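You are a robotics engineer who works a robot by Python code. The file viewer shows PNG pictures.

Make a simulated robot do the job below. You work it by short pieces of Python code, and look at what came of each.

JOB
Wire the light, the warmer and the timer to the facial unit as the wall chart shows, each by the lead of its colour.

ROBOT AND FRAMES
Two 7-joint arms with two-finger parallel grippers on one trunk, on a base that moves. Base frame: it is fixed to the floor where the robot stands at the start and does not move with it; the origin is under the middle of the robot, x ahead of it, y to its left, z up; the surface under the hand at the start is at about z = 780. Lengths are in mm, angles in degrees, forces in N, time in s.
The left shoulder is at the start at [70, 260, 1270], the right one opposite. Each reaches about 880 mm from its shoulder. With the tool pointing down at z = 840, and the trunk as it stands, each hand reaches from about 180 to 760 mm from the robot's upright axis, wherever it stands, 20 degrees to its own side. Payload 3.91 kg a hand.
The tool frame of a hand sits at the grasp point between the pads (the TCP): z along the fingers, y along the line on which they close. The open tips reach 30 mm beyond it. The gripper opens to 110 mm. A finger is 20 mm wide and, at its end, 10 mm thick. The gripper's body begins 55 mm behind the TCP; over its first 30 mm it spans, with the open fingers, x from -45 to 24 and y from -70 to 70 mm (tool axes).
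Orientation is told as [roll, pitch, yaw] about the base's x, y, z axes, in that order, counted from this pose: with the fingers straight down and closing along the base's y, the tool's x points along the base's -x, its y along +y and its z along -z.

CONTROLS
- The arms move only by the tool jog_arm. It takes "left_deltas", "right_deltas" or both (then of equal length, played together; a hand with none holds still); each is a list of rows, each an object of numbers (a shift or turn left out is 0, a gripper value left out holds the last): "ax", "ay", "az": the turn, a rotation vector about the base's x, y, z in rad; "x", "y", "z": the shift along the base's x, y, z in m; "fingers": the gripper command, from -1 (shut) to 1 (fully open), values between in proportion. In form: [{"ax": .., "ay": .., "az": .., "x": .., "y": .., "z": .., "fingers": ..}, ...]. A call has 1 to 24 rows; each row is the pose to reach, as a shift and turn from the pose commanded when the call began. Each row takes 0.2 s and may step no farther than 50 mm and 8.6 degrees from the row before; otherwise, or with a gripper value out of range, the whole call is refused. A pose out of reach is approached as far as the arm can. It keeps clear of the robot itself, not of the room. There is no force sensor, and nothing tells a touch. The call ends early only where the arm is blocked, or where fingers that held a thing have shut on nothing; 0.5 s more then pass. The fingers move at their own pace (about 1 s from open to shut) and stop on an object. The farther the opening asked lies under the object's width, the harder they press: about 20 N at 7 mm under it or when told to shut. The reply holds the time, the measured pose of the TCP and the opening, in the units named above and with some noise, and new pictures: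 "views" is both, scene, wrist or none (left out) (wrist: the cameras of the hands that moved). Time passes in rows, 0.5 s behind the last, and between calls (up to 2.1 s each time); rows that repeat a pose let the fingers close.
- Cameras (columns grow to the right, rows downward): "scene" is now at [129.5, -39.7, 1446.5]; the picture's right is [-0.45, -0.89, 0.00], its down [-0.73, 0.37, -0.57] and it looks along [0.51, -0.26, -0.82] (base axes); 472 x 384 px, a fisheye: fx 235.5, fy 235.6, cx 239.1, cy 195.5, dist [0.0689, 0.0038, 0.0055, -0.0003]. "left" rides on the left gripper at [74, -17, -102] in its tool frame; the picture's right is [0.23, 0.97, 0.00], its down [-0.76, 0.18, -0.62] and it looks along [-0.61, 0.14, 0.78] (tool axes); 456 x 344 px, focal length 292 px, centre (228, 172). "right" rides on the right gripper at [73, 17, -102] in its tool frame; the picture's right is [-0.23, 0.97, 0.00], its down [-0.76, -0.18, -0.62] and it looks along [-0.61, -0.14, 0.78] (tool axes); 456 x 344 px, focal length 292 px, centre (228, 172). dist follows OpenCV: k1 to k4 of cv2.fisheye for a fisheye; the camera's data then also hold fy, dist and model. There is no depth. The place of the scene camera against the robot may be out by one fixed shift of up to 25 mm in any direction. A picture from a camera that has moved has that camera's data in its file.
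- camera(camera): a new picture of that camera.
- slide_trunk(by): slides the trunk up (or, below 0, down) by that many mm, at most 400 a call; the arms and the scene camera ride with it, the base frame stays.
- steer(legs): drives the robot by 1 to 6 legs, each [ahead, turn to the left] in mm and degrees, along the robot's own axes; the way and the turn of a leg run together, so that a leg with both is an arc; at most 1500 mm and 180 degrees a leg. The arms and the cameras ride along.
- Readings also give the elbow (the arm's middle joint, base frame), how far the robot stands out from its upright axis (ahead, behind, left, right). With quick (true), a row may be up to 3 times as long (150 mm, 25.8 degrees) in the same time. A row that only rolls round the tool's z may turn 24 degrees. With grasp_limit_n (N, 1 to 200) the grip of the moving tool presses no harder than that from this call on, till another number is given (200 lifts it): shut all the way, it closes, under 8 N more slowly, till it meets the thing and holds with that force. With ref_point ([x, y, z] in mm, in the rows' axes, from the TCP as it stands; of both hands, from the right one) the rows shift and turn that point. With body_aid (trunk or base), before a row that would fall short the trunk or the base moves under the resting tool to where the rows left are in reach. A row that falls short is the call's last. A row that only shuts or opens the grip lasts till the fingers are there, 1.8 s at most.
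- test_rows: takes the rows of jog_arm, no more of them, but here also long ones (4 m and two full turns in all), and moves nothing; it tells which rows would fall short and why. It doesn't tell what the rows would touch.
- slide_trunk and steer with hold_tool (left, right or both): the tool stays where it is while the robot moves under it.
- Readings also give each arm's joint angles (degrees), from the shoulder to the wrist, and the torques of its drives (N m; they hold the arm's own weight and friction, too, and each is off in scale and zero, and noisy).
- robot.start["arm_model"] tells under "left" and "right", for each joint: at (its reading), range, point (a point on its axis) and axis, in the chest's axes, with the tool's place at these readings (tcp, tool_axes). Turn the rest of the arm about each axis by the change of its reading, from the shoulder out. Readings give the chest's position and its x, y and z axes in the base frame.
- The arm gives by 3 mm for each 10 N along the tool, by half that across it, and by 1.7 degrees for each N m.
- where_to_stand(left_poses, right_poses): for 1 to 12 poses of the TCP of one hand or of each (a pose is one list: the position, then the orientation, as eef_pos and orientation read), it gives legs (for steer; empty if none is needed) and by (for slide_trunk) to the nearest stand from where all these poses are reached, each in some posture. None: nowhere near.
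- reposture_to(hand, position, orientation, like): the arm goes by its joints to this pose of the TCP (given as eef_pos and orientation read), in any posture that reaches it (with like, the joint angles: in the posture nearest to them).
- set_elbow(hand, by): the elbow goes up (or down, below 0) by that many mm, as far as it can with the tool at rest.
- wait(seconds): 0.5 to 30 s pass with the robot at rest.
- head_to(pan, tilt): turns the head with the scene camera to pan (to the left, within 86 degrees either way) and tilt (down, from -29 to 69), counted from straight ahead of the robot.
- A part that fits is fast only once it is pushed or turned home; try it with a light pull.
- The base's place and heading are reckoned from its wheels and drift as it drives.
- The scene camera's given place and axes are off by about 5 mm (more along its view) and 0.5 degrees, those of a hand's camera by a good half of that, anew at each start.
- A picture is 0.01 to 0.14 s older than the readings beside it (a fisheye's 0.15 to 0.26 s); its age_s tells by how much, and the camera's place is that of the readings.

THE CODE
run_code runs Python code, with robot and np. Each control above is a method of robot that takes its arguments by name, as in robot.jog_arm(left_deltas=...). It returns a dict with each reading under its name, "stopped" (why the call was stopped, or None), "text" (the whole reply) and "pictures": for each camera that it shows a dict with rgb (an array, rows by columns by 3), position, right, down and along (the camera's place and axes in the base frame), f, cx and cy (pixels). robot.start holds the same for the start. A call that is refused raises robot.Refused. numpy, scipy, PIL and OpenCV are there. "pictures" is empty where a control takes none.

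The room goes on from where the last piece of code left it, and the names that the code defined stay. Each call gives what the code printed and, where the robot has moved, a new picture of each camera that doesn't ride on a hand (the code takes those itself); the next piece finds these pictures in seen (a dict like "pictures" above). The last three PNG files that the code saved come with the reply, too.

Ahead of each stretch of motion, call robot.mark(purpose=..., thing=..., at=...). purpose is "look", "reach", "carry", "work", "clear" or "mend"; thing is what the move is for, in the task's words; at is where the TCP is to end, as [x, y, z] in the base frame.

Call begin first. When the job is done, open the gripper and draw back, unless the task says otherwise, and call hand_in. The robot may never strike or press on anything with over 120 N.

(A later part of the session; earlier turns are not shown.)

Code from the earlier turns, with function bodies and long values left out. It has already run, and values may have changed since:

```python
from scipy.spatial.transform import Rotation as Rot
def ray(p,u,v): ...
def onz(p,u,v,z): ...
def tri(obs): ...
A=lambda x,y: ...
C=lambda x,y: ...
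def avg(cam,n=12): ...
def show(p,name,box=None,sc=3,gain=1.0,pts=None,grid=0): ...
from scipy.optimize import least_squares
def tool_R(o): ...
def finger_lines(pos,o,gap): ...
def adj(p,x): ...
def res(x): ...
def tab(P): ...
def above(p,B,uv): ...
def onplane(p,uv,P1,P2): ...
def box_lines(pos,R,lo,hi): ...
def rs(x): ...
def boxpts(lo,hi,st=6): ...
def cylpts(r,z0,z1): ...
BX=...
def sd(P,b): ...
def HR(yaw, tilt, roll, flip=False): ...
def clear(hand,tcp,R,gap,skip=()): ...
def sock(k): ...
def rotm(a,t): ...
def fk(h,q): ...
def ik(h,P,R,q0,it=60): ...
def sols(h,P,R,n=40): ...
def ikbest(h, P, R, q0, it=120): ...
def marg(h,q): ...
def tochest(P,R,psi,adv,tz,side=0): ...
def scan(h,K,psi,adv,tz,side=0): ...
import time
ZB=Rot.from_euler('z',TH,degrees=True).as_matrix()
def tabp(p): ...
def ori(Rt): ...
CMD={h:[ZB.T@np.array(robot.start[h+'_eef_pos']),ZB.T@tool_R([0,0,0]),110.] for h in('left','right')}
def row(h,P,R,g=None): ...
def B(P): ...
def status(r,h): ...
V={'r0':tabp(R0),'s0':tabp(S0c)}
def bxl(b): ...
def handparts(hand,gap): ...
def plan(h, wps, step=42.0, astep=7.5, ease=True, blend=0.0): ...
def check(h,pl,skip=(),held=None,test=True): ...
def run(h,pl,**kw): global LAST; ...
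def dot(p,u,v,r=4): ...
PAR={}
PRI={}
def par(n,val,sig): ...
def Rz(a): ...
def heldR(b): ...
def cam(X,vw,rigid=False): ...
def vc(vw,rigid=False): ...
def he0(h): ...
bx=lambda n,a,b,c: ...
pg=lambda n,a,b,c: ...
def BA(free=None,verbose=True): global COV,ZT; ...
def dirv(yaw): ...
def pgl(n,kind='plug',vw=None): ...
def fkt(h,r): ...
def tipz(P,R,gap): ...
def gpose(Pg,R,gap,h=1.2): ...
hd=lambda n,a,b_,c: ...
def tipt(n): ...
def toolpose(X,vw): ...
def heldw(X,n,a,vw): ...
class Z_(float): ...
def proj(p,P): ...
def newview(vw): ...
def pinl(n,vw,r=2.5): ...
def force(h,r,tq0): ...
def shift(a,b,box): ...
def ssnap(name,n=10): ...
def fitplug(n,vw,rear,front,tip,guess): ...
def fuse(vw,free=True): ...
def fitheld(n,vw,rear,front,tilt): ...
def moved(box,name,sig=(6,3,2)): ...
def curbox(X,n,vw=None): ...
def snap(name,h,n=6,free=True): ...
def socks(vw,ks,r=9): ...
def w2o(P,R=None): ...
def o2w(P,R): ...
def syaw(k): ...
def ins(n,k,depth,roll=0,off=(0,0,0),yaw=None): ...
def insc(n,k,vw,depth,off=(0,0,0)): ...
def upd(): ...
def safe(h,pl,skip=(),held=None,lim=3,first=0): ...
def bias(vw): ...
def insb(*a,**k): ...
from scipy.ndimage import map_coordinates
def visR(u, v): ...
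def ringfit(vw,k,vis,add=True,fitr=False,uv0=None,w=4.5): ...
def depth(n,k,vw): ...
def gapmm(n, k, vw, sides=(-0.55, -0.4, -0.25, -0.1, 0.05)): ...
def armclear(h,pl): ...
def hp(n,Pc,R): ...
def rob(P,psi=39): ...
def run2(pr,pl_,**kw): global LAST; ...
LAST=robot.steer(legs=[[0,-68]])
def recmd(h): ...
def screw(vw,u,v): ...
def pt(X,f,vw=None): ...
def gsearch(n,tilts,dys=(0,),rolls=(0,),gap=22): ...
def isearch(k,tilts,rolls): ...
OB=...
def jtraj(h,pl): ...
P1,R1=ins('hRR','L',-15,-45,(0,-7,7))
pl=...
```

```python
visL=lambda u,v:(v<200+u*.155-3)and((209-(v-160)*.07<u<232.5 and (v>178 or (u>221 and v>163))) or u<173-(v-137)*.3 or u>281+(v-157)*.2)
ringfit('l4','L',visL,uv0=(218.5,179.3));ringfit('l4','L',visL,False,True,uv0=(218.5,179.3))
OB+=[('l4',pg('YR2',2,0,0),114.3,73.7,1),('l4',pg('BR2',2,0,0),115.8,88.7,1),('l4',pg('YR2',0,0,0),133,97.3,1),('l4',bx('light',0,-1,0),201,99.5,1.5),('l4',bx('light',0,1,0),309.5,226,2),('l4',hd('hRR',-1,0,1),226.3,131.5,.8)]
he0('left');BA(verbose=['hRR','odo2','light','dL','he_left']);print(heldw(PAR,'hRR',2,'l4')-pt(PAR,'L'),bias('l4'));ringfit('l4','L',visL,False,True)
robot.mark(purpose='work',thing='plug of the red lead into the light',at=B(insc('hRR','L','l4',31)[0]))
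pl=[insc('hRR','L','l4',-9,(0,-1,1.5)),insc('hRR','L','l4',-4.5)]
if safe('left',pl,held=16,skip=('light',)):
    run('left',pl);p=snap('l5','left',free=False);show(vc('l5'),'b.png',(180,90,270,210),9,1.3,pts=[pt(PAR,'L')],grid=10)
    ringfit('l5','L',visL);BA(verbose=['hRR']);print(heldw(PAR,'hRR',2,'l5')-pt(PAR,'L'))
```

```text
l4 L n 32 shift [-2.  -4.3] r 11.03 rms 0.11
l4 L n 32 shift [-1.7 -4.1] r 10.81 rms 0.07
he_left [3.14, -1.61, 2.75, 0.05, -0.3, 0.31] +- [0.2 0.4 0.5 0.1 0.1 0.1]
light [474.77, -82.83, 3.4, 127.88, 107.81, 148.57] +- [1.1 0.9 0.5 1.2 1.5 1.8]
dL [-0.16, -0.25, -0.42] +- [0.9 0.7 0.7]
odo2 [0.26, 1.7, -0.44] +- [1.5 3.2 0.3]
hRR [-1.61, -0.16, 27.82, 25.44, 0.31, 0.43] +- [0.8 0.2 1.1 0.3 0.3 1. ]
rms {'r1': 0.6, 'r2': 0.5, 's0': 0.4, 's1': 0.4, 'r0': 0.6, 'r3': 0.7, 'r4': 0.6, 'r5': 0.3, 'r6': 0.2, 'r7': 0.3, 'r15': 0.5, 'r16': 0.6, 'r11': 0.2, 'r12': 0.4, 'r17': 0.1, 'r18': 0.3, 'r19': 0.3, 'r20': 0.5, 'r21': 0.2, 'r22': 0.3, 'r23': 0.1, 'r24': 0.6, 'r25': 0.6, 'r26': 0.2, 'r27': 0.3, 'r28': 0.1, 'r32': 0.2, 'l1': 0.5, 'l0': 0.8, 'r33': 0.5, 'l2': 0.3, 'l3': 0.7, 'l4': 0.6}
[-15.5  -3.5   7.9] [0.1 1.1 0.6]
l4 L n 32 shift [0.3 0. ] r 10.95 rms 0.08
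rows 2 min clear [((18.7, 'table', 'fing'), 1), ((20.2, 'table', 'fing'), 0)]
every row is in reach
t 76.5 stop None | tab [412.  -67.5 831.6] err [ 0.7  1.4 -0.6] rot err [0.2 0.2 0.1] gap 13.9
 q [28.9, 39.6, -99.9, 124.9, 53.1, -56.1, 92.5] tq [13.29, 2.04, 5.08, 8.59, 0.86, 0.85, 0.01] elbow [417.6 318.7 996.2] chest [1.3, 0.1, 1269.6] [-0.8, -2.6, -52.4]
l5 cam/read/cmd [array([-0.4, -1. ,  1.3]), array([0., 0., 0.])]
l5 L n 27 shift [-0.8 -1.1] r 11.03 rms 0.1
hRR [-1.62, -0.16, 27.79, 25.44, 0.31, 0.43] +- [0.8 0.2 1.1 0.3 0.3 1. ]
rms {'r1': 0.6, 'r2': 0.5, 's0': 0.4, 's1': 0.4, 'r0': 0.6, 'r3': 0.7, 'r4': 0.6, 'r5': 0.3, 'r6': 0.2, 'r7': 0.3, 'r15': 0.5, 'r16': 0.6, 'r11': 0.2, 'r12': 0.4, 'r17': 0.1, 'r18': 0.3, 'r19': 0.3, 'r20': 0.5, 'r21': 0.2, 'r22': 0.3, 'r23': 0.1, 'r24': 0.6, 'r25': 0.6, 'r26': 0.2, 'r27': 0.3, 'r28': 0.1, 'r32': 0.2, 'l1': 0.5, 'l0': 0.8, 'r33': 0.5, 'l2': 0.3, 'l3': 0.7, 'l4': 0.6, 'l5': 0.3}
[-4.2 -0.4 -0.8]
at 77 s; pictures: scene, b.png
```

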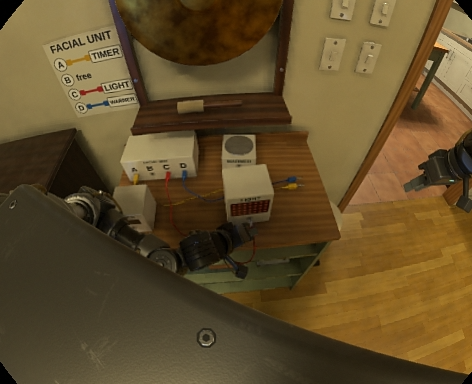

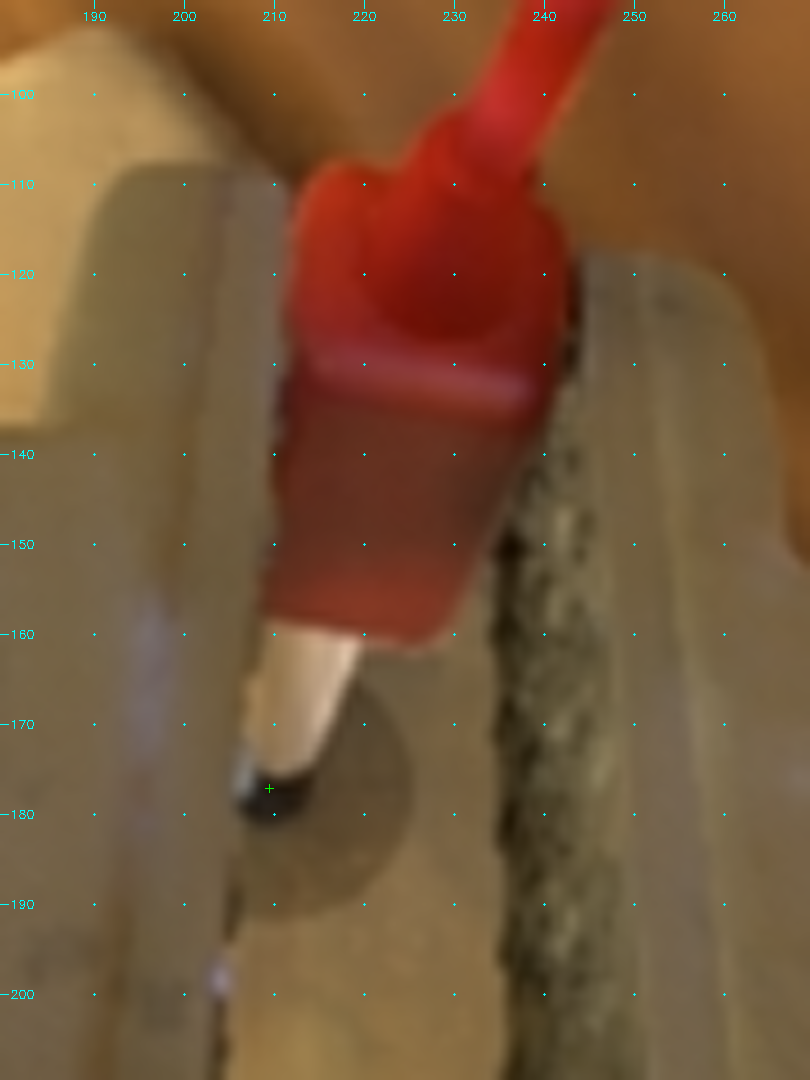

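```python
_BA=BA
import io,contextlib
def BA(*a,**k):
    s_=io.StringIO()
    with contextlib.redirect_stdout(s_):_BA(*a,**k)
    for l in s_.getvalue().splitlines():print(l if not l.startswith('rms') else 'rms ..'+l[-40:])
TQL=np.array(LAST['left_joint torques'])
pl=[insc('hRR','L','l5',d) for d in(-2,1,5,10)]
if safe('left',pl,held=16,skip=('light',)):
    run('left',pl);F=force('left',LAST,TQL);print(F);p=snap('l6','left',free=False)
    ringfit('l6','L',visL);BA(['n_l6']);e=heldw(PAR,'hRR',2,'l6')-pt(PAR,'L');print(e)
    show(vc('l6'),'a.png',(180,90,270,210),7,1.3,pts=[pt(PAR,'L')],grid=10)
    pl=[insc('hRR','L','l5',d) for d in(18,25,30,33,35.5)]
    if F[0]<4 and e[0]>7 and safe('left',pl[:3],held=16,skip=('light',),lim=2):
        run('left',pl);print(force('left',LAST,TQL));p=snap('l7','left',free=False)
        show(vc('l7'),'b.png',(60,70,330,240),5,1.5,pts=[pt(PAR,'L')]+bxl(BX['light']),grid=10)
        print(heldw(PAR,'hRR',2,'l7')-pt(PAR,'L'),gapmm('hRR','L','l7',(-.05,.1,.25,.4,.55)))
```

```text
rows 4 min clear [((19.4, 'table', 'fing'), 0), ((19.4, 'table', 'fing'), 1), ((19.4, 'table', 'fing'), 2)]
every row is in reach
t 77.8 stop None | tab [423.9 -65.3 833. ] err [-1.5  2.4  0.1] rot err [0.2 0.2 0.1] gap 13.9
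 q [31.4, 41.5, -100.0, 124.4, 47.5, -56.1, 98.8] tq [14.73, 1.92, 6.79, 7.7, 1.52, 0.91, -0.08] elbow [ 431.   320.6 1006.8] chest [0.3, -0.0, 1270.0] [-0.8, -2.6, -52.4]
[ 4.  -1.6 -0.5]
l6 cam/read/cmd [array([-0.3,  1. ,  0.5]), array([0., 0., 0.])]
l6 L n 23 shift [2.1 0.8] r 11.03 rms 0.08
rms ..': 0.7, 'l4': 0.6, 'l5': 0.3, 'l6': 0.8}
[7.9 2.  0.9]
at 78 s; pictures: scene, a.png
```

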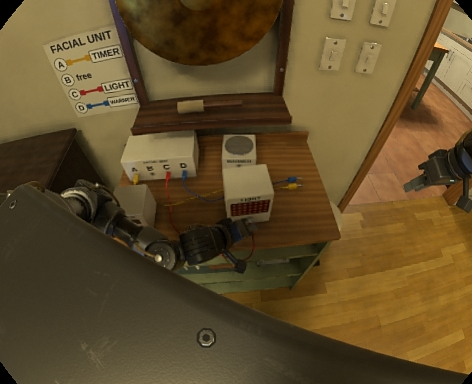

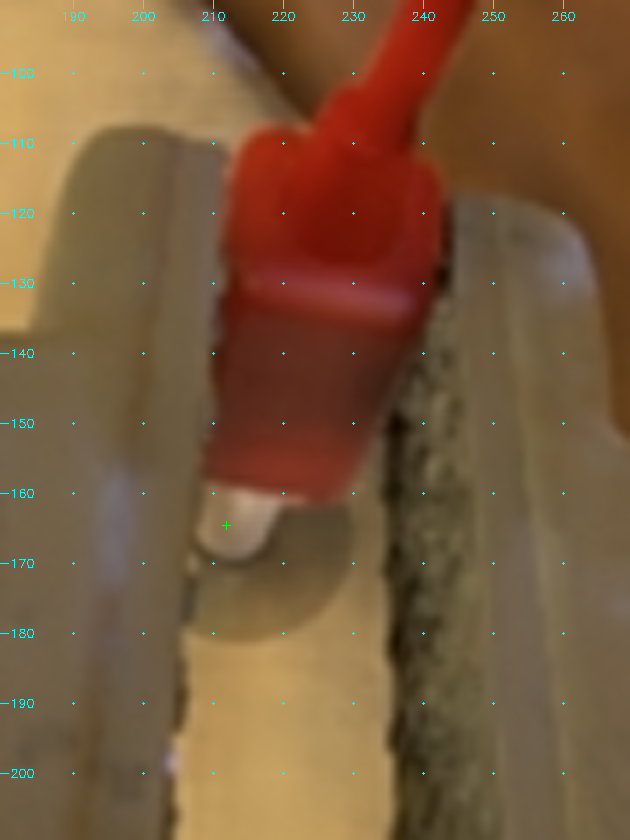

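```python
if safe('left',pl[:3],held=16,skip=('light',),lim=2):
    run('left',pl);print(force('left',LAST,TQL));p=snap('l7','left',free=False)
    show(vc('l7'),'b.png',(60,70,330,240),5,1.5,pts=[pt(PAR,'L')]+bxl(BX['light']),grid=10)
    print(heldw(PAR,'hRR',2,'l7')-pt(PAR,'L'),gapmm('hRR','L','l7',(-.05,.1,.25,.4,.55)))
    c=ssnap('s7');show(c,'c.png',(200,150,300,260),9,1.5,grid=10)
```

```text
rows 3 min clear [((14.4, 'light', 'motor'), 2), ((19.4, 'light', 'motor'), 1), ((19.4, 'table', 'fing'), 0)]
every row is in reach
t 79.2 stop None | tab [444.4 -64.9 833.5] err [-6.4  1.1  0.6] rot err [ 0.1  0.6 -0.6] gap 14.0
 q [36.8, 44.2, -101.2, 122.6, 36.3, -54.8, 111.5] tq [21.32, 4.78, 11.18, 4.44, 3.71, 0.16, -0.1] elbow [ 449.6  325.7 1032.7] chest [-0.8, 0.9, 1270.3] [-0.8, -2.6, -52.4]
[15.9 -2.3  0.6]
l7 cam/read/cmd [array([ 0.5, -0.4, -1.2]), array([0., 0., 0.])]
[28.6  1.7 -0.3] ([1.75, 1.7], -0.05)
at 79 s; pictures: scene, b.png, c.png
```

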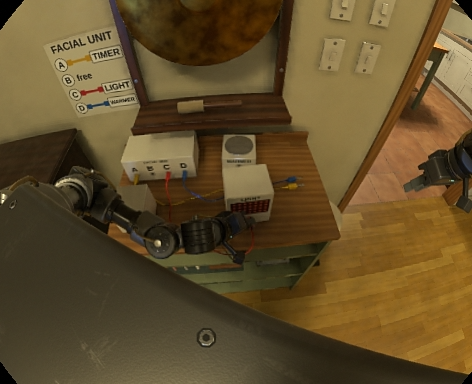

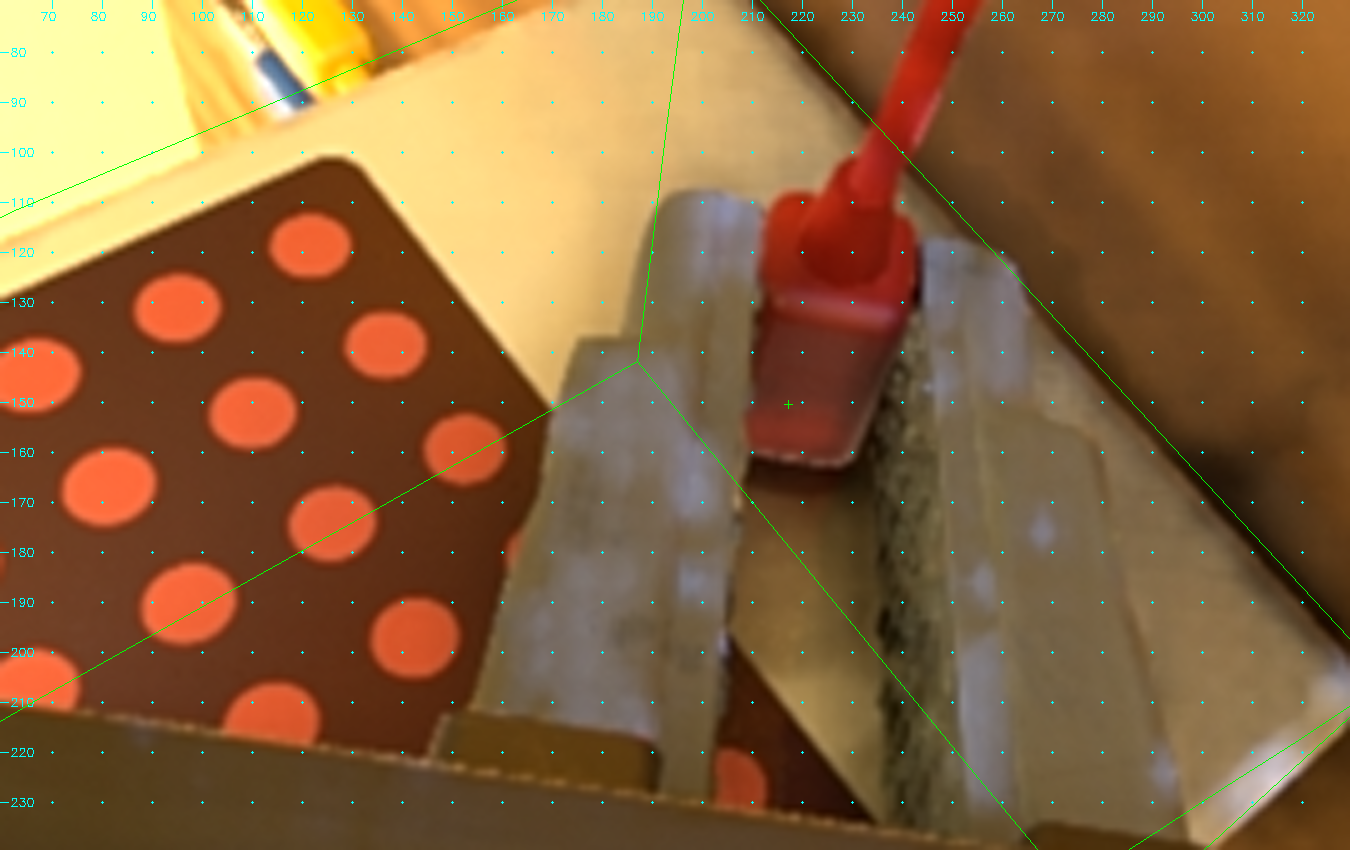

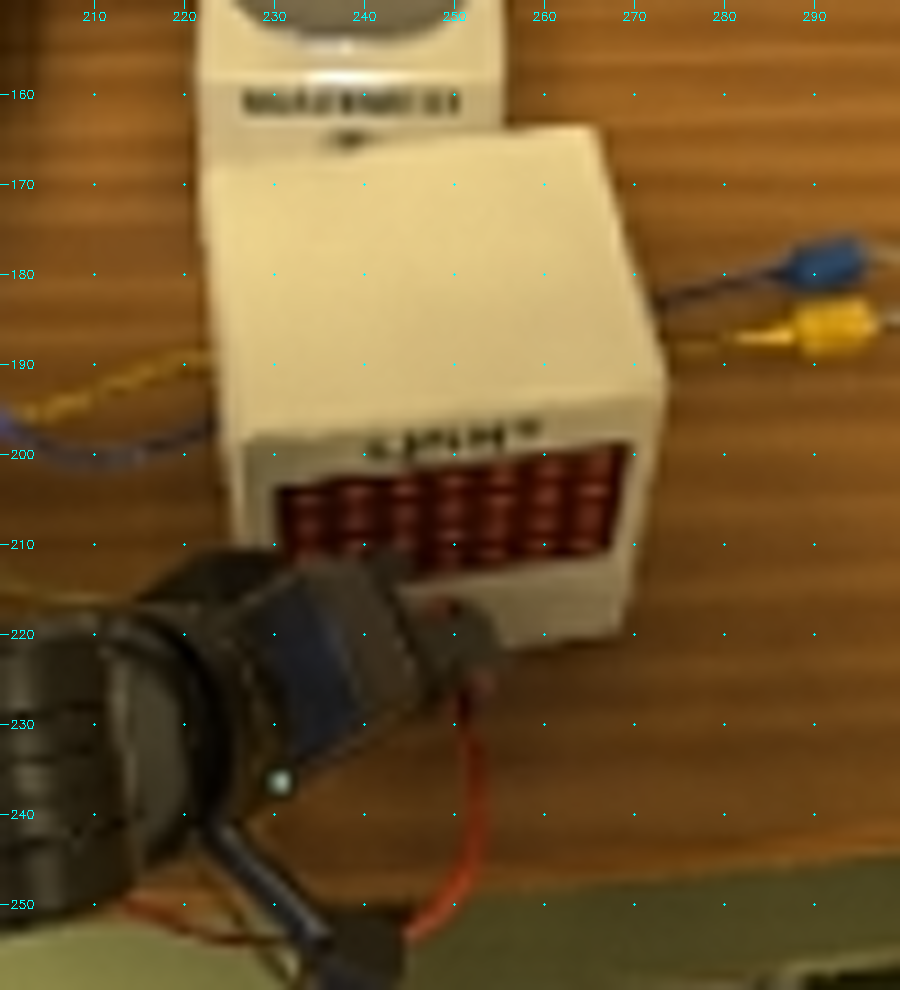

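```python
def gapL(n,vw,sides=(-.05,.1,.25,.4,.55)):
    c=cam(PAR,vw,True);v=V[vw];b=PAR[n];w,l,pn=PAR['plug'];W=lambda a,y,z:proj(c,v['tcp']+v['R']@(b[:3]+heldR(b)@[a,y,z]))
    img=np.log(np.asarray(v['rgb'],float)+5);out=[]
    for s_ in sides:
        y=s_*w/2;res=[]
        for j,(z,rng_) in enumerate(((w/2,(-3,4)),(np.sqrt(11.03**2-y*y),(-1,9)))):
            a=l/2+np.arange(*rng_,.05);f=lambda o:np.array([map_coordinates(img[...,ch],np.array([W(x+o,y,z) for x in a]).T[::-1],order=3) for ch in range(3)])
            d=f(.9)-f(-.9);gr=np.linalg.norm(d,axis=0) if j==0 else d.sum(0);res.append(a[gr.argmax()]-l/2)
        out.append(res)
    out=np.array(out);return np.round(np.median(out,0),2).tolist(),round(float(np.median(out[:,1]-out[:,0])),2)
print('light',shift('s6','s7',(228,194,272,210)),'unit',shift('s6','s7',(125,155,195,172)),gapL('hRR','l7'))
run('left',[insc('hRR','L','l5',38)]);print(force('left',LAST,TQL));p=snap('l8','left',free=False)
print('dots',shift('l7','l8',(70,110,160,200)),'plug',shift('l7','l8',(214,108,240,140)),gapL('hRR','l8'))
c=ssnap('s8');print('light',shift('s6','s8',(228,194,272,210)),'unit',shift('s6','s8',(125,155,195,172)))
```

```text
light [0.96, 0.25, -0.3] unit [0.82, 0.5, -0.1] ([2.0, 1.8], -0.2)
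t 79.7 stop None | tab [446.5 -64.6 832.8] err [-6.9  1.3 -0.1] rot err [ 0.1  0.7 -0.5] gap 14.0
 q [37.1, 44.5, -101.1, 122.5, 35.5, -54.5, 112.4] tq [21.75, 5.21, 11.13, 3.51, 3.91, -0.24, -0.17] elbow [ 451.4  325.8 1034.8] chest [-0.8, 0.8, 1270.4] [-0.8, -2.6, -52.4]
[17.6 -2.  -0.8]
l8 cam/read/cmd [array([0.8, 0.1, 0.9]), array([0., 0., 0.])]
dots [1.0, 0.0, -0.2] plug [0.97, 0.0, -0.1] ([2.0, 1.75], -0.3)
light [0.96, 0.25, -1.1] unit [0.82, 0.5, -0.1]
at 80 s; pictures: scene
```

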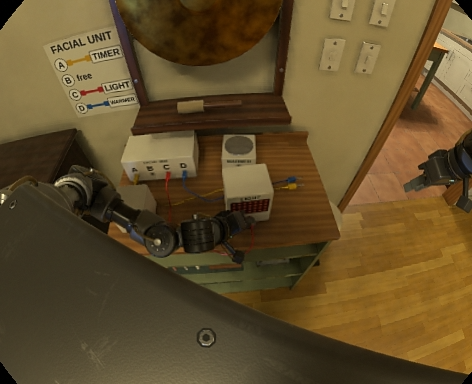

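```python
run('left',[insc('hRR','L','l5',d) for d in(31,25.3)]);print(force('left',LAST,TQL));moved('light','mv_l1',(1.2,.5,.5));PAR['mv_l1'][0]=2.4;PRI['mv_l1'][0][0]=2.4;p=snap('l9','left',free=False)
print('dots',shift('l8','l9',(70,110,160,200)),'plug',shift('l8','l9',(214,108,240,140)))
show(p,'a.png',(180,90,270,210),7,2.2,grid=10);upd()
gsearch('BR2',(11,13),(0,-6,-10),(0,-5));isearch('W',(9,11,13),(-46,-50,-54))
```

```text
t 80.5 stop None | tab [447.4 -64.8 832.7] err [ 6.7  1.9 -0.2] rot err [ 0.1 -0.3  0.5] gap 13.9
 q [34.9, 43.2, -100.5, 122.6, 41.2, -55.2, 106.5] tq [9.44, -0.76, 3.17, 11.63, -0.68, 1.11, 0.0] elbow [ 442.5  326.5 1024.1] chest [2.4, -0.9, 1270.6] [-0.6, -2.8, -52.4]
[-9.   1.3  1.1]
l9 cam/read/cmd [array([-1.5, -1. , -0. ]), array([0., 0., 0.])]
dots [0.99, 0.0, 0.3] plug [0.93, 0.0, -0.0]
BR2 11 [(0, 0, (-3.9, 'light', 'cam')), (0, -5, (1.1, 'light', 'cam')), (-6, 0, (2.9, 'light', 'cam')), (-6, -5, (13.6, 'light', 'cam')), (-10, 0, (11.4, 'light', 'cam')), (-10, -5, (10.9, 'shelf', 'wrist'))]
BR2 13 [(0, 0, (-6.2, 'light', 'cam')), (0, -5, (0.3, 'light', 'cam')), (-6, 0, (3.0, 'light', 'cam')), (-6, -5, (13.3, 'light', 'cam')), (-10, 0, (11.8, 'light', 'cam')), (-10, -5, (10.9, 'shelf', 'wrist'))]
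W 9 [(-46, (5.8, 'shelf', 'wrist')), (-50, (4.7, 'shelf', 'wrist')), (-54, (0.0, 'unit', 'wrist'))]
W 11 [(-46, (7.4, 'light', 'cam')), (-50, (11.5, 'unit', 'body')), (-54, (3.1, 'unit', 'wrist'))]
W 13 [(-46, (5.4, 'light', 'cam')), (-50, (10.8, 'light', 'body')), (-54, (7.0, 'unit', 'wrist'))]
at 80 s; pictures: scene, a.png
```

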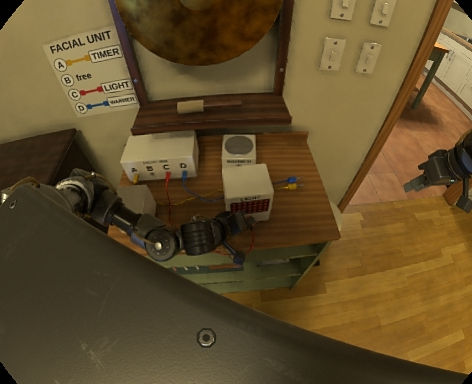

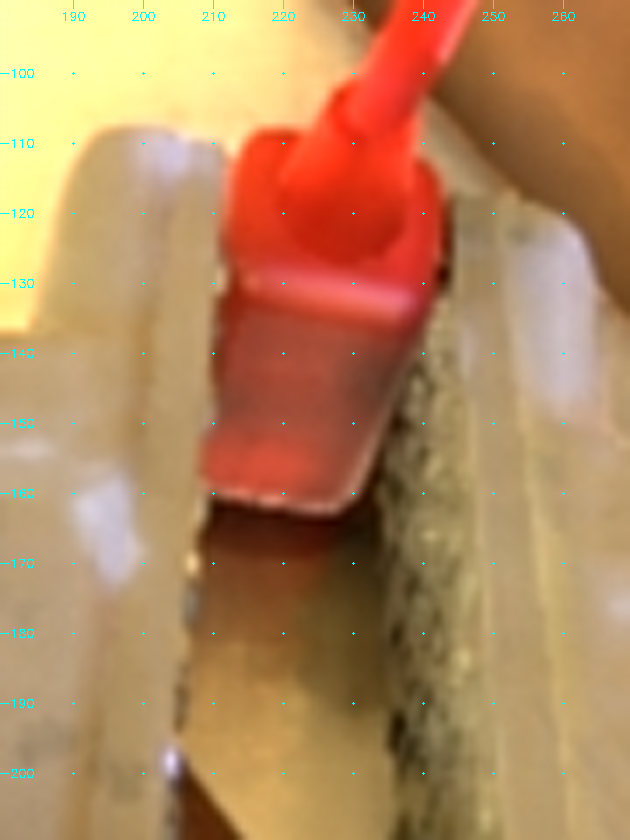

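```python
def pose6(x,gz=27):
    R=HR(*x[3:6]);return np.array(x[:3])-R[:,2]*gz,R
def optpath(h,xs,gap,N=10,want=16,plugtilt=None,fixtilt=False,wt=1.):
    H=handparts(h,gap);P=np.vstack([v[::2] for v in H.values()])
    if plugtilt is not None:P=np.vstack([P,[np.array([0,0,27])+HR(0,plugtilt,0).T@[a,0,0] for a in(-25,15,30,46)]])
    xs=np.array(xs,float);t=np.linspace(0,len(xs)-1,N+2);X0=np.array([np.interp(t,range(len(xs)),xs[:,i]) for i in range(6)]).T
    sc=np.array([1/42]*3+[1/7.5]*3)
    def cl(x):
        T,R=pose6(x);W=T+P@R.T;return np.array([sd(W,b).min() for b in BX.values()])
    c0,c1=cl(X0[0]),cl(X0[-1]);s_=np.linspace(0,1,N+2)[1:-1]
    need=[np.minimum(want,np.minimum(c0+60*u,c1+60*(1-u))) for u in s_]
    def res(z):
        X=np.vstack([X0[0],z.reshape(N,6)/sc,X0[-1]]);r=[(np.diff(X,axis=0)*sc).ravel(),2*(np.diff(X,2,axis=0)*sc).ravel(),(X[1:-1,4]-X0[1:-1,4])*(1 if fixtilt else 0)]
        r+=[np.maximum(0,need[i]-cl(X[i+1]))*wt for i in range(N)];return np.concatenate(r)
    z=(X0[1:-1]*sc).ravel();n0=6*(N+1)+6*N+N;Sp=np.zeros((n0+N*len(BX),6*N),bool)
    for i in range(N):
        Sp[n0+i*len(BX):n0+(i+1)*len(BX),6*i:6*i+6]=1;Sp[6*(N+1)+6*N+i,6*i+4]=1
        for j in range(6):
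            for k in(i,i+1):Sp[6*k+j,6*i+j]=1
            for k in(i-1,i,i+1):
                if 0<=k<N:Sp[6*(N+1)+6*k+j,6*i+j]=1
    z=least_squares(res,z,jac_sparsity=Sp,max_nfev=40).x
    return np.vstack([X0[0],z.reshape(N,6)/sc,X0[-1]])
def to6(P,R,gz=27):
    P,R=o2w(P,R);e=Rot.from_matrix(R@np.diag([-1.,1,-1])).as_euler('ZXY',degrees=True);return np.r_[P+R[:,2]*gz,e[0],-e[2],e[1]]
Pn,Rn,_=insc('hRR','L','l5',31.5)
b=PAR['BR2'];Rb=HR(b[2]-7,12,-4);Gb=gpose(pt(PAR,pg('BR2',0,0,0))-dirv(b[2])*2,Rb,22)
t0=time.time()
x0=to6(Pn-Rn[:,2]*22+[-4,0,6],Rn);x1=to6(*w2o(Gb+[0,0,38],Rb))
X=optpath('left',[x0,(430,-170,900,-40,20,-25),(540,-250,900,-70,14,-10),x1],26,N=8,want=28);print(X,time.time()-t0)
sv=CMD['left'];CMD['left']=[Pn,Rn,26.]
pl1=plan('left',[(*w2o(*pose6(x)),None) for x in X[:-1]]+[(*w2o(*pose6(X[-1])),22)],blend=.5,astep=7);CMD['left']=sv
pl0=[(Pn,Rn,0.),(Pn,Rn,26.)]
print(jtraj('left',pl1),armclear('left',pl1));safe('left',pl0+pl1,skip=('light',),first=2)
yw=syaw('W');xw=np.r_[pt(PAR,'W')-dirv(yw)*53+[0,-4,6],yw,12,-50]
xb=to6(*w2o(Gb+[0,0,15],Rb))
XW=optpath('left',[xb,(640,-150,860,-70,12,-10),(635,-60,870,-30,12,-35),xw],16,N=10,want=14,plugtilt=12);print(XW)
print([clear('left',*pose6(x),16) for x in XW])
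```

```text
[[ 445.1  -70.8  835.8    2.7   25.8  -45.4]
 [ 432.2 -110.3  860.8   -7.6   24.6  -39.3]
 [ 429.1 -148.   883.3  -18.1   23.   -33.5]
 [ 434.9 -182.   900.7  -28.6   21.3  -27.9]
 [ 450.9 -209.7  909.2  -39.    19.5  -22.8]
 [ 478.8 -226.2  905.   -49.3   17.8  -18.4]
 [ 513.3 -236.4  892.1  -59.3   16.2  -14.5]
 [ 551.4 -243.1  873.5  -69.1   14.7  -10.8]
 [ 591.  -248.   851.2  -78.7   13.3   -7.4]
 [ 631.3 -252.   826.6  -88.2   12.    -4. ]] 1.2730343341827393
fail at 5 ((72, 'timer', 0), array([  85.,   -2., -133.,   42.,  -41.,   31.,   92.]))
rows 19 min clear [((10.1, 'light', 'cam'), 17), ((16.1, 'light', 'cam'), 18), ((19.0, 'light', 'cam'), 16)]
every row is in reach
[[ 631.3 -252.   803.6  -88.2   12.    -4. ]
 [ 634.  -229.8  823.1  -82.6   11.6   -6.3]
 [ 628.8 -211.1  837.4  -74.7   11.4  -10. ]
 [ 625.8 -192.9  846.1  -66.7   11.2  -14. ]
 [ 624.2 -174.6  852.3  -58.7   11.1  -18. ]
 [ 621.4 -155.4  854.   -50.8   11.   -21.9]
 [ 620.3 -136.4  853.7  -43.2   10.8  -26. ]
 [ 620.4 -118.4  851.5  -35.9   10.1  -30.7]
 [ 621.5 -101.7  847.3  -28.7    9.2  -35.7]
 [ 624.6  -86.7  840.9  -21.4    8.8  -40.7]
 [ 628.5  -75.1  831.9  -13.6    9.5  -45.6]
 [ 633.6  -68.6  821.8   -5.1   12.   -50. ]]
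[(13.4, 'light', 'cam'), (13.1, 'light', 'cam'), (14.0, 'shelf', 'wrist'), (14.0, 'shelf', 'body'), (10.3, 'light', 'rail'), (8.7, 'light', 'rail'), (9.4, 'light', 'rail'), (9.7, 'light', 'rail'), (9.9, 'light', 'rail'), (11.1, 'light', 'rail'), (13.5, 'light', 'rail'), (10.8, 'light', 'rail')]
at 80 s; pictures: scene
```

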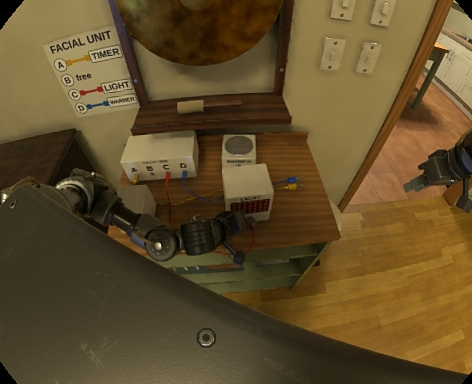

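```python
X=[x0,(432,-125,858,-14,24,-42),(435,-190,892,-36,21,-33),(480,-245,912,-60,17,-20),(565,-268,890,-80,14,-9),(622,-262,852,-87,12.5,-5),x1]
sv=CMD['left'];CMD['left']=[Pn,Rn,26.]
pl1=plan('left',[(*w2o(*pose6(x)),None) for x in X[:-1]]+[(*w2o(*pose6(X[-1])),22)],blend=.8,astep=7);CMD['left']=sv
j=jtraj('left',pl1);print(j,armclear('left',pl1))
if safe('left',pl0+pl1,first=3,lim=10) and 'fail' not in j:
    robot.mark(purpose='clear',thing='plug of the red lead in the light',at=B(pl1[1][0]))
    run('left',pl0+pl1[:2]);p=snap('l10','left');show(p,'c.png',(150,40,300,180),6,1.5,grid=10)
    robot.mark(purpose='reach',thing='other plug of the blue lead',at=B(Gb))
    run('left',pl1[2:]);p=snap('l11','left')
    show(vc('l11'),'a.png',None,2.8,1.1,pts=pgl('BR2')+pgl('YR2'),grid=20);show(p,'b.png',(150,20,290,160),8,1.1,grid=10)
```

```text
step 18 margin (13, 3) end [  85.   -2. -133.   42.  -41.   31.   92.] ((72, 'timer', 0), array([  85.,   -2., -133.,   42.,  -41.,   31.,   92.]))
rows 20 min clear [((0.6, 'light', 'rail'), 8), ((4.8, 'light', 'rail'), 9), ((7.7, 'light', 'rail'), 10)]
every row is in reach
at 80 s; pictures: scene
```

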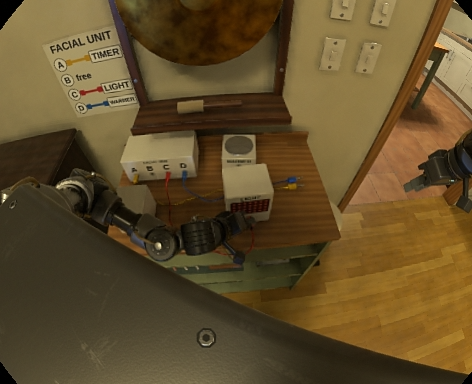

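```python
X=[x0,(425,-120,872,-14,24,-42),(422,-188,920,-36,21,-33),(470,-245,930,-60,17,-20),(560,-268,898,-80,14,-9),(622,-262,852,-87,12.5,-5),x1]
sv=CMD['left'];CMD['left']=[Pn,Rn,26.]
pl1=plan('left',[(*w2o(*pose6(x)),None) for x in X[:-1]]+[(*w2o(*pose6(X[-1])),22)],blend=.8,astep=7);CMD['left']=sv
j=jtraj('left',pl1);print(j,armclear('left',pl1))
if safe('left',pl0+pl1,first=3,lim=10) and 'fail' not in j:
    robot.mark(purpose='clear',thing='plug of the red lead in the light',at=B(pl1[1][0]))
    run('left',pl0+pl1[:2]);p=snap('l10','left');show(p,'c.png',(180,0,380,140),6,1.5,grid=10)
    robot.mark(purpose='reach',thing='other plug of the blue lead',at=B(Gb))
    run('left',pl1[2:]);p=snap('l11','left')
    show(vc('l11'),'a.png',None,2.8,1.1,pts=pgl('BR2')+pgl('YR2'),grid=20);show(p,'b.png',(150,20,290,160),8,1.1,grid=10)
```

```text
step 19 margin (9, 7) end [  85.   -2. -135.   43.  -38.   31.   94.] ((72, 'timer', 0), array([  85.,   -2., -135.,   43.,  -38.,   31.,   94.]))
rows 20 min clear [((16.1, 'light', 'cam'), 19), ((20.8, 'light', 'rail'), 7), ((20.8, 'shelf', 'body'), 18)]
every row is in reach
t 81.9 stop None | tab [430.9 -66.  862.7] err [ 2.7  1.7 -2.1] rot err [ 0.3 -0.1  0. ] gap 26.1
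 q [40.2, 45.9, -102.7, 129.2, 33.0, -58.0, 110.1] tq [15.0, 2.68, 5.99, 8.15, 1.23, 0.64, 0.05] elbow [ 462.8  329.9 1047.5] chest [-0.1, -0.3, 1269.7] [-0.8, -2.6, -52.4]
l10 cam/read/cmd [array([0.2, 0.9, 0.1]), array([ 2.6,  1.4, -1.5]), array([0., 0., 0.])]
t 85.7 stop None | tab [ 635.1 -241.4  852.9] err [ 0.6  2.1 -0. ] rot err [-0.  -0.3 -0.1] gap 22.0
 q [82.9, -1.8, -127.4, 37.9, -46.8, 28.8, 85.2] tq [35.29, -1.92, 5.28, -3.03, 0.64, -0.02, 0.06] elbow [ 496.9  -12.1 1205.2] chest [-2.1, -1.7, 1270.9] [-0.8, -2.6, -52.4]
l11 cam/read/cmd [array([ 0.7, -0. ,  0.6]), array([0.3, 2.1, 0.5]), array([0., 0., 0.])]
at 86 s; pictures: scene, c.png, a.png, b.png
```

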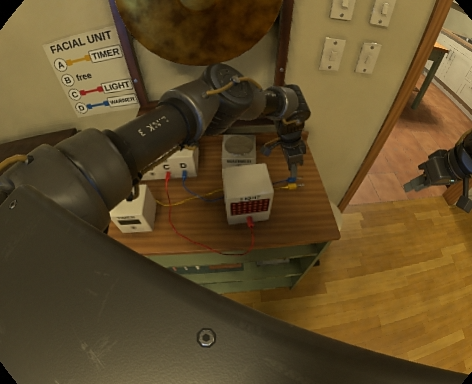

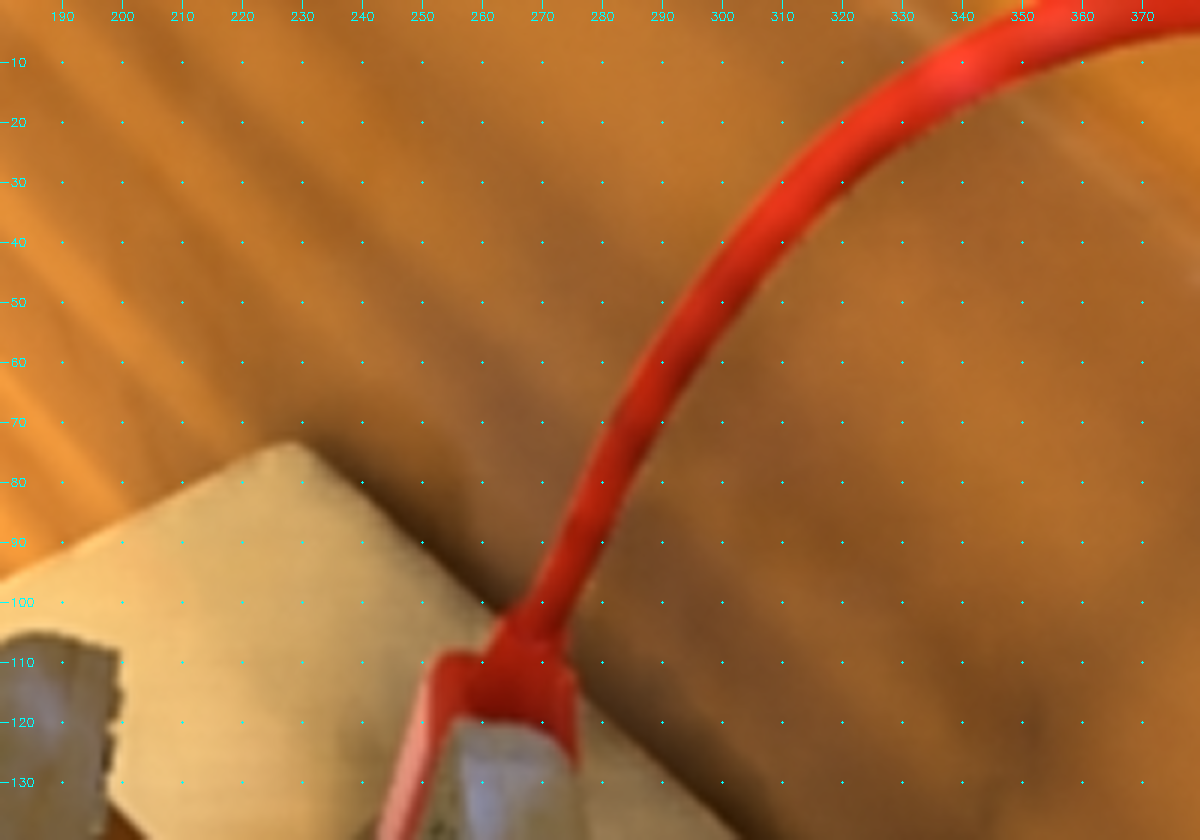

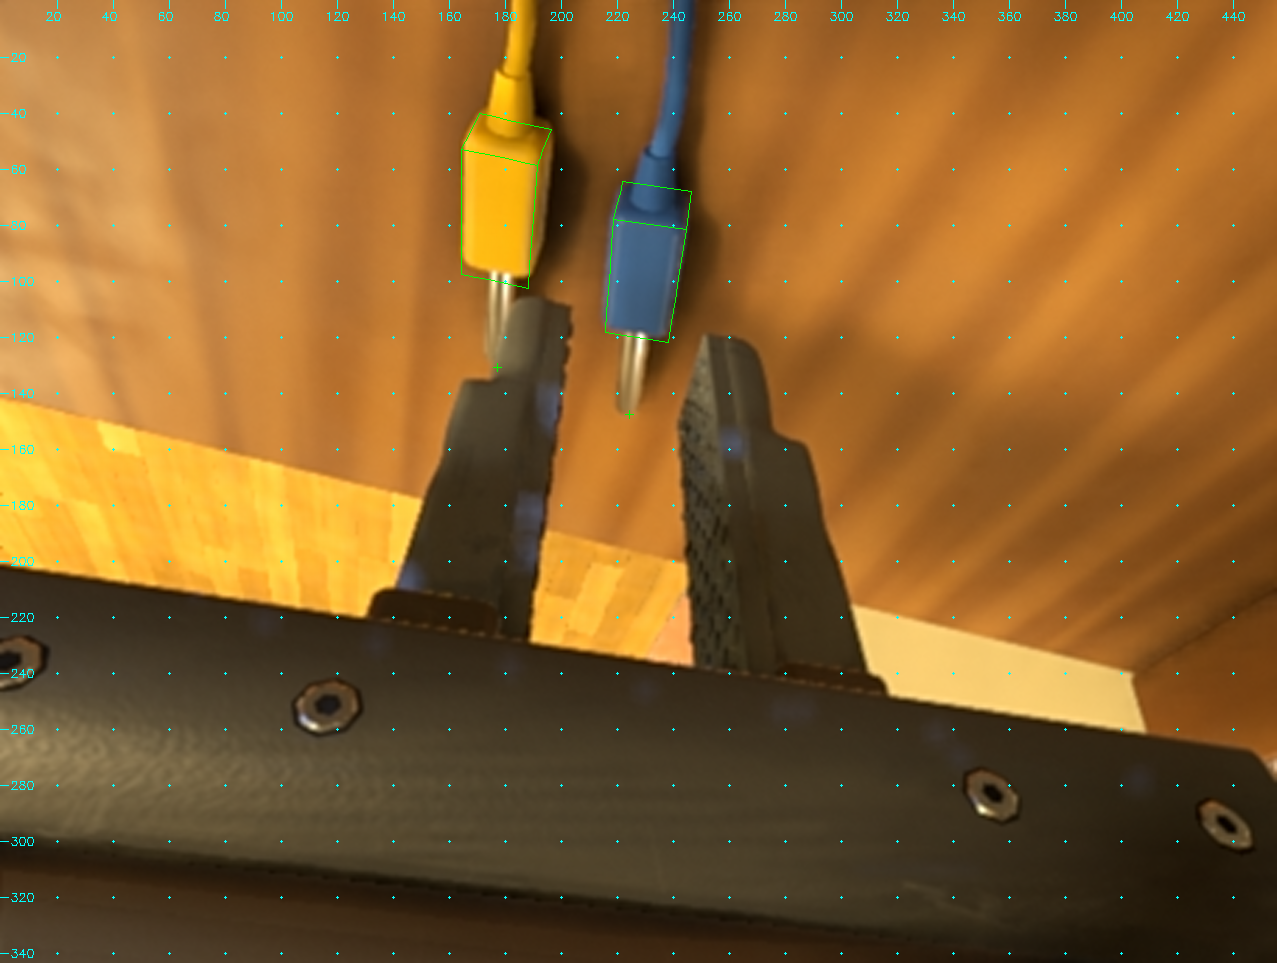

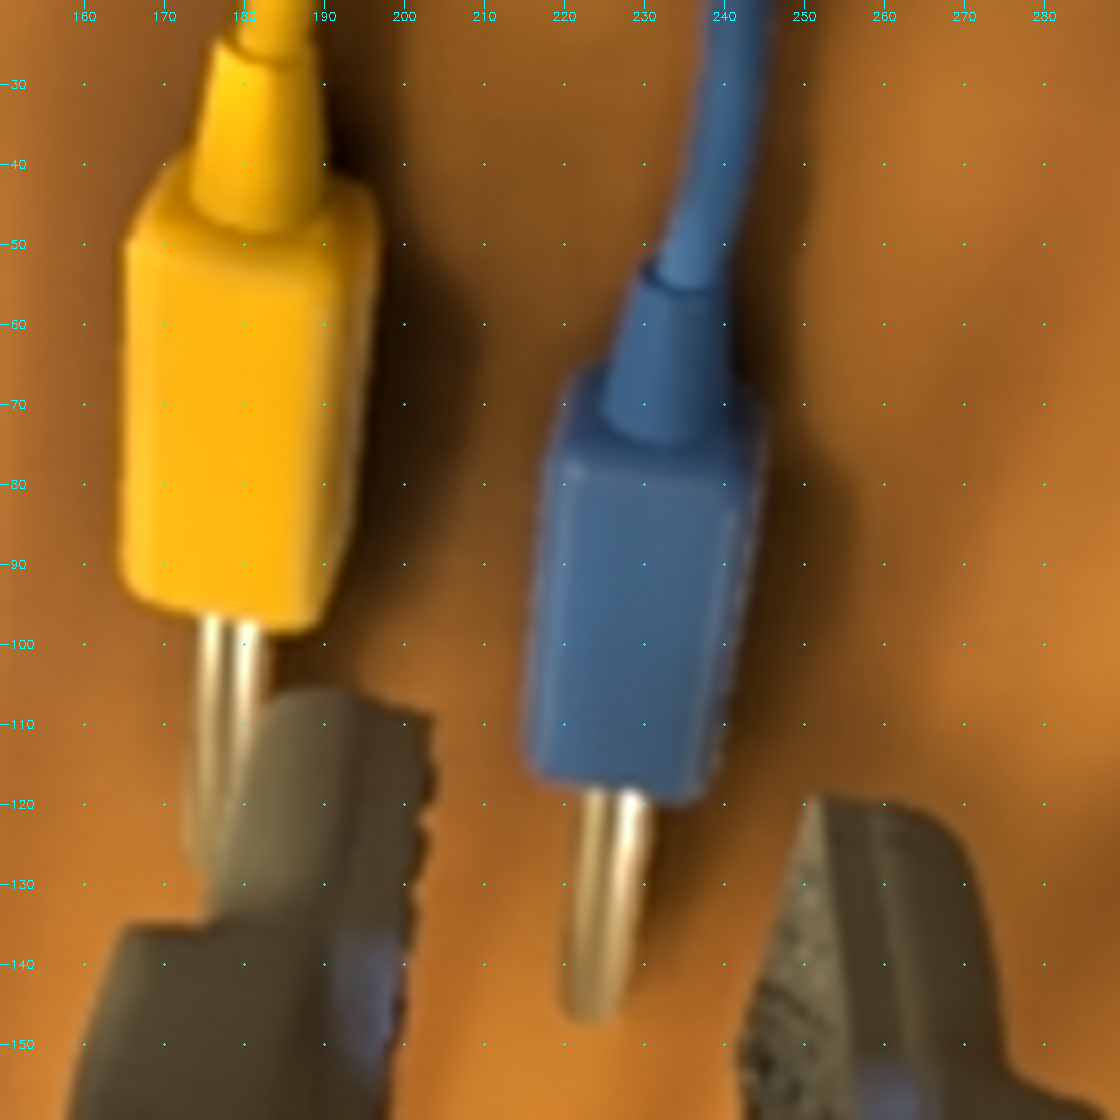

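```python
OB+=[('l11',pg('BR2',-1,0,1),230.8,78.3,.6),('l11',pg('BR2',1,0,1),226.3,118.4,.6),('l11',pg('BR2',2,0,0),223.3,146,.6),('l11',pg('YR2',-1,0,1),178.3,51.7,.6),('l11',pg('YR2',1,0,1),176.8,96.7,.6)]
he0('left');BA(verbose=['BR2','YR2','odo2','zt']);print(bias('l11'))
b=PAR['BR2'];Pb=pt(PAR,pg('BR2',0,0,0))-dirv(b[2])*1.5
R1=HR(b[2]-6,12,-4);G1=gpose(Pb+[1,0,0],R1,22,1.5);R2=HR(b[2]-9,12,-1);G2=gpose(Pb+[3,0,0],R2,16,1.0)
bi=np.array([0,.8,0])
pl=plan('left',[(w2o(G1,R1)[0]-bi,w2o(G1,R1)[1],22)],step=16,ease=False)+[(w2o(G2,R2)[0]-bi,w2o(G2,R2)[1],g) for g in(22,0)]
if safe('left',pl,skip=('table',),lim=7):
    run('left',pl);p=snap('l12','left');show(p,'a.png',None,2,1.1,grid=20);show(p,'b.png',(180,80,270,200),9,1.5,grid=10)
```

```text
zt [781.03] +- [0.6]
odo2 [0.66, 1.65, -0.48] +- [1.4 3.2 0.3]
BR2 [631.53, -254.57, -81.22] +- [1.8 1.2 0.6]
YR2 [600.98, -249.0, -85.75] +- [1.7 1.1 0.7]
rms ..: 0.7, 'l5': 0.5, 'l6': 0.5, 'l11': 0.5}
[ 0.7  0.4 -0.2]
rows 5 min clear [((12.3, 'light', 'cam'), 2), ((12.7, 'light', 'cam'), 1), ((13.6, 'light', 'cam'), 0)]
every row is in reach
t 87.5 stop None | tab [ 636.7 -244.8  814.2] err [ 0.5 -0.   0.6] rot err [-0.2 -0.3 -0.2] gap 14.3
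 q [77.8, -4.7, -130.4, 31.0, -43.3, 28.0, 82.5] tq [33.93, -2.4, 4.21, -3.06, 0.59, -0.14, 0.0] elbow [ 475.7  -25.4 1171.4] chest [-2.3, -1.4, 1271.0] [-0.8, -2.6, -52.4]
l12 cam/read/cmd [array([-0.5, -1.3,  0.2]), array([0.4, 0.3, 0.8]), array([0., 0., 0.])]
at 87 s; pictures: scene, a.png, b.png
```

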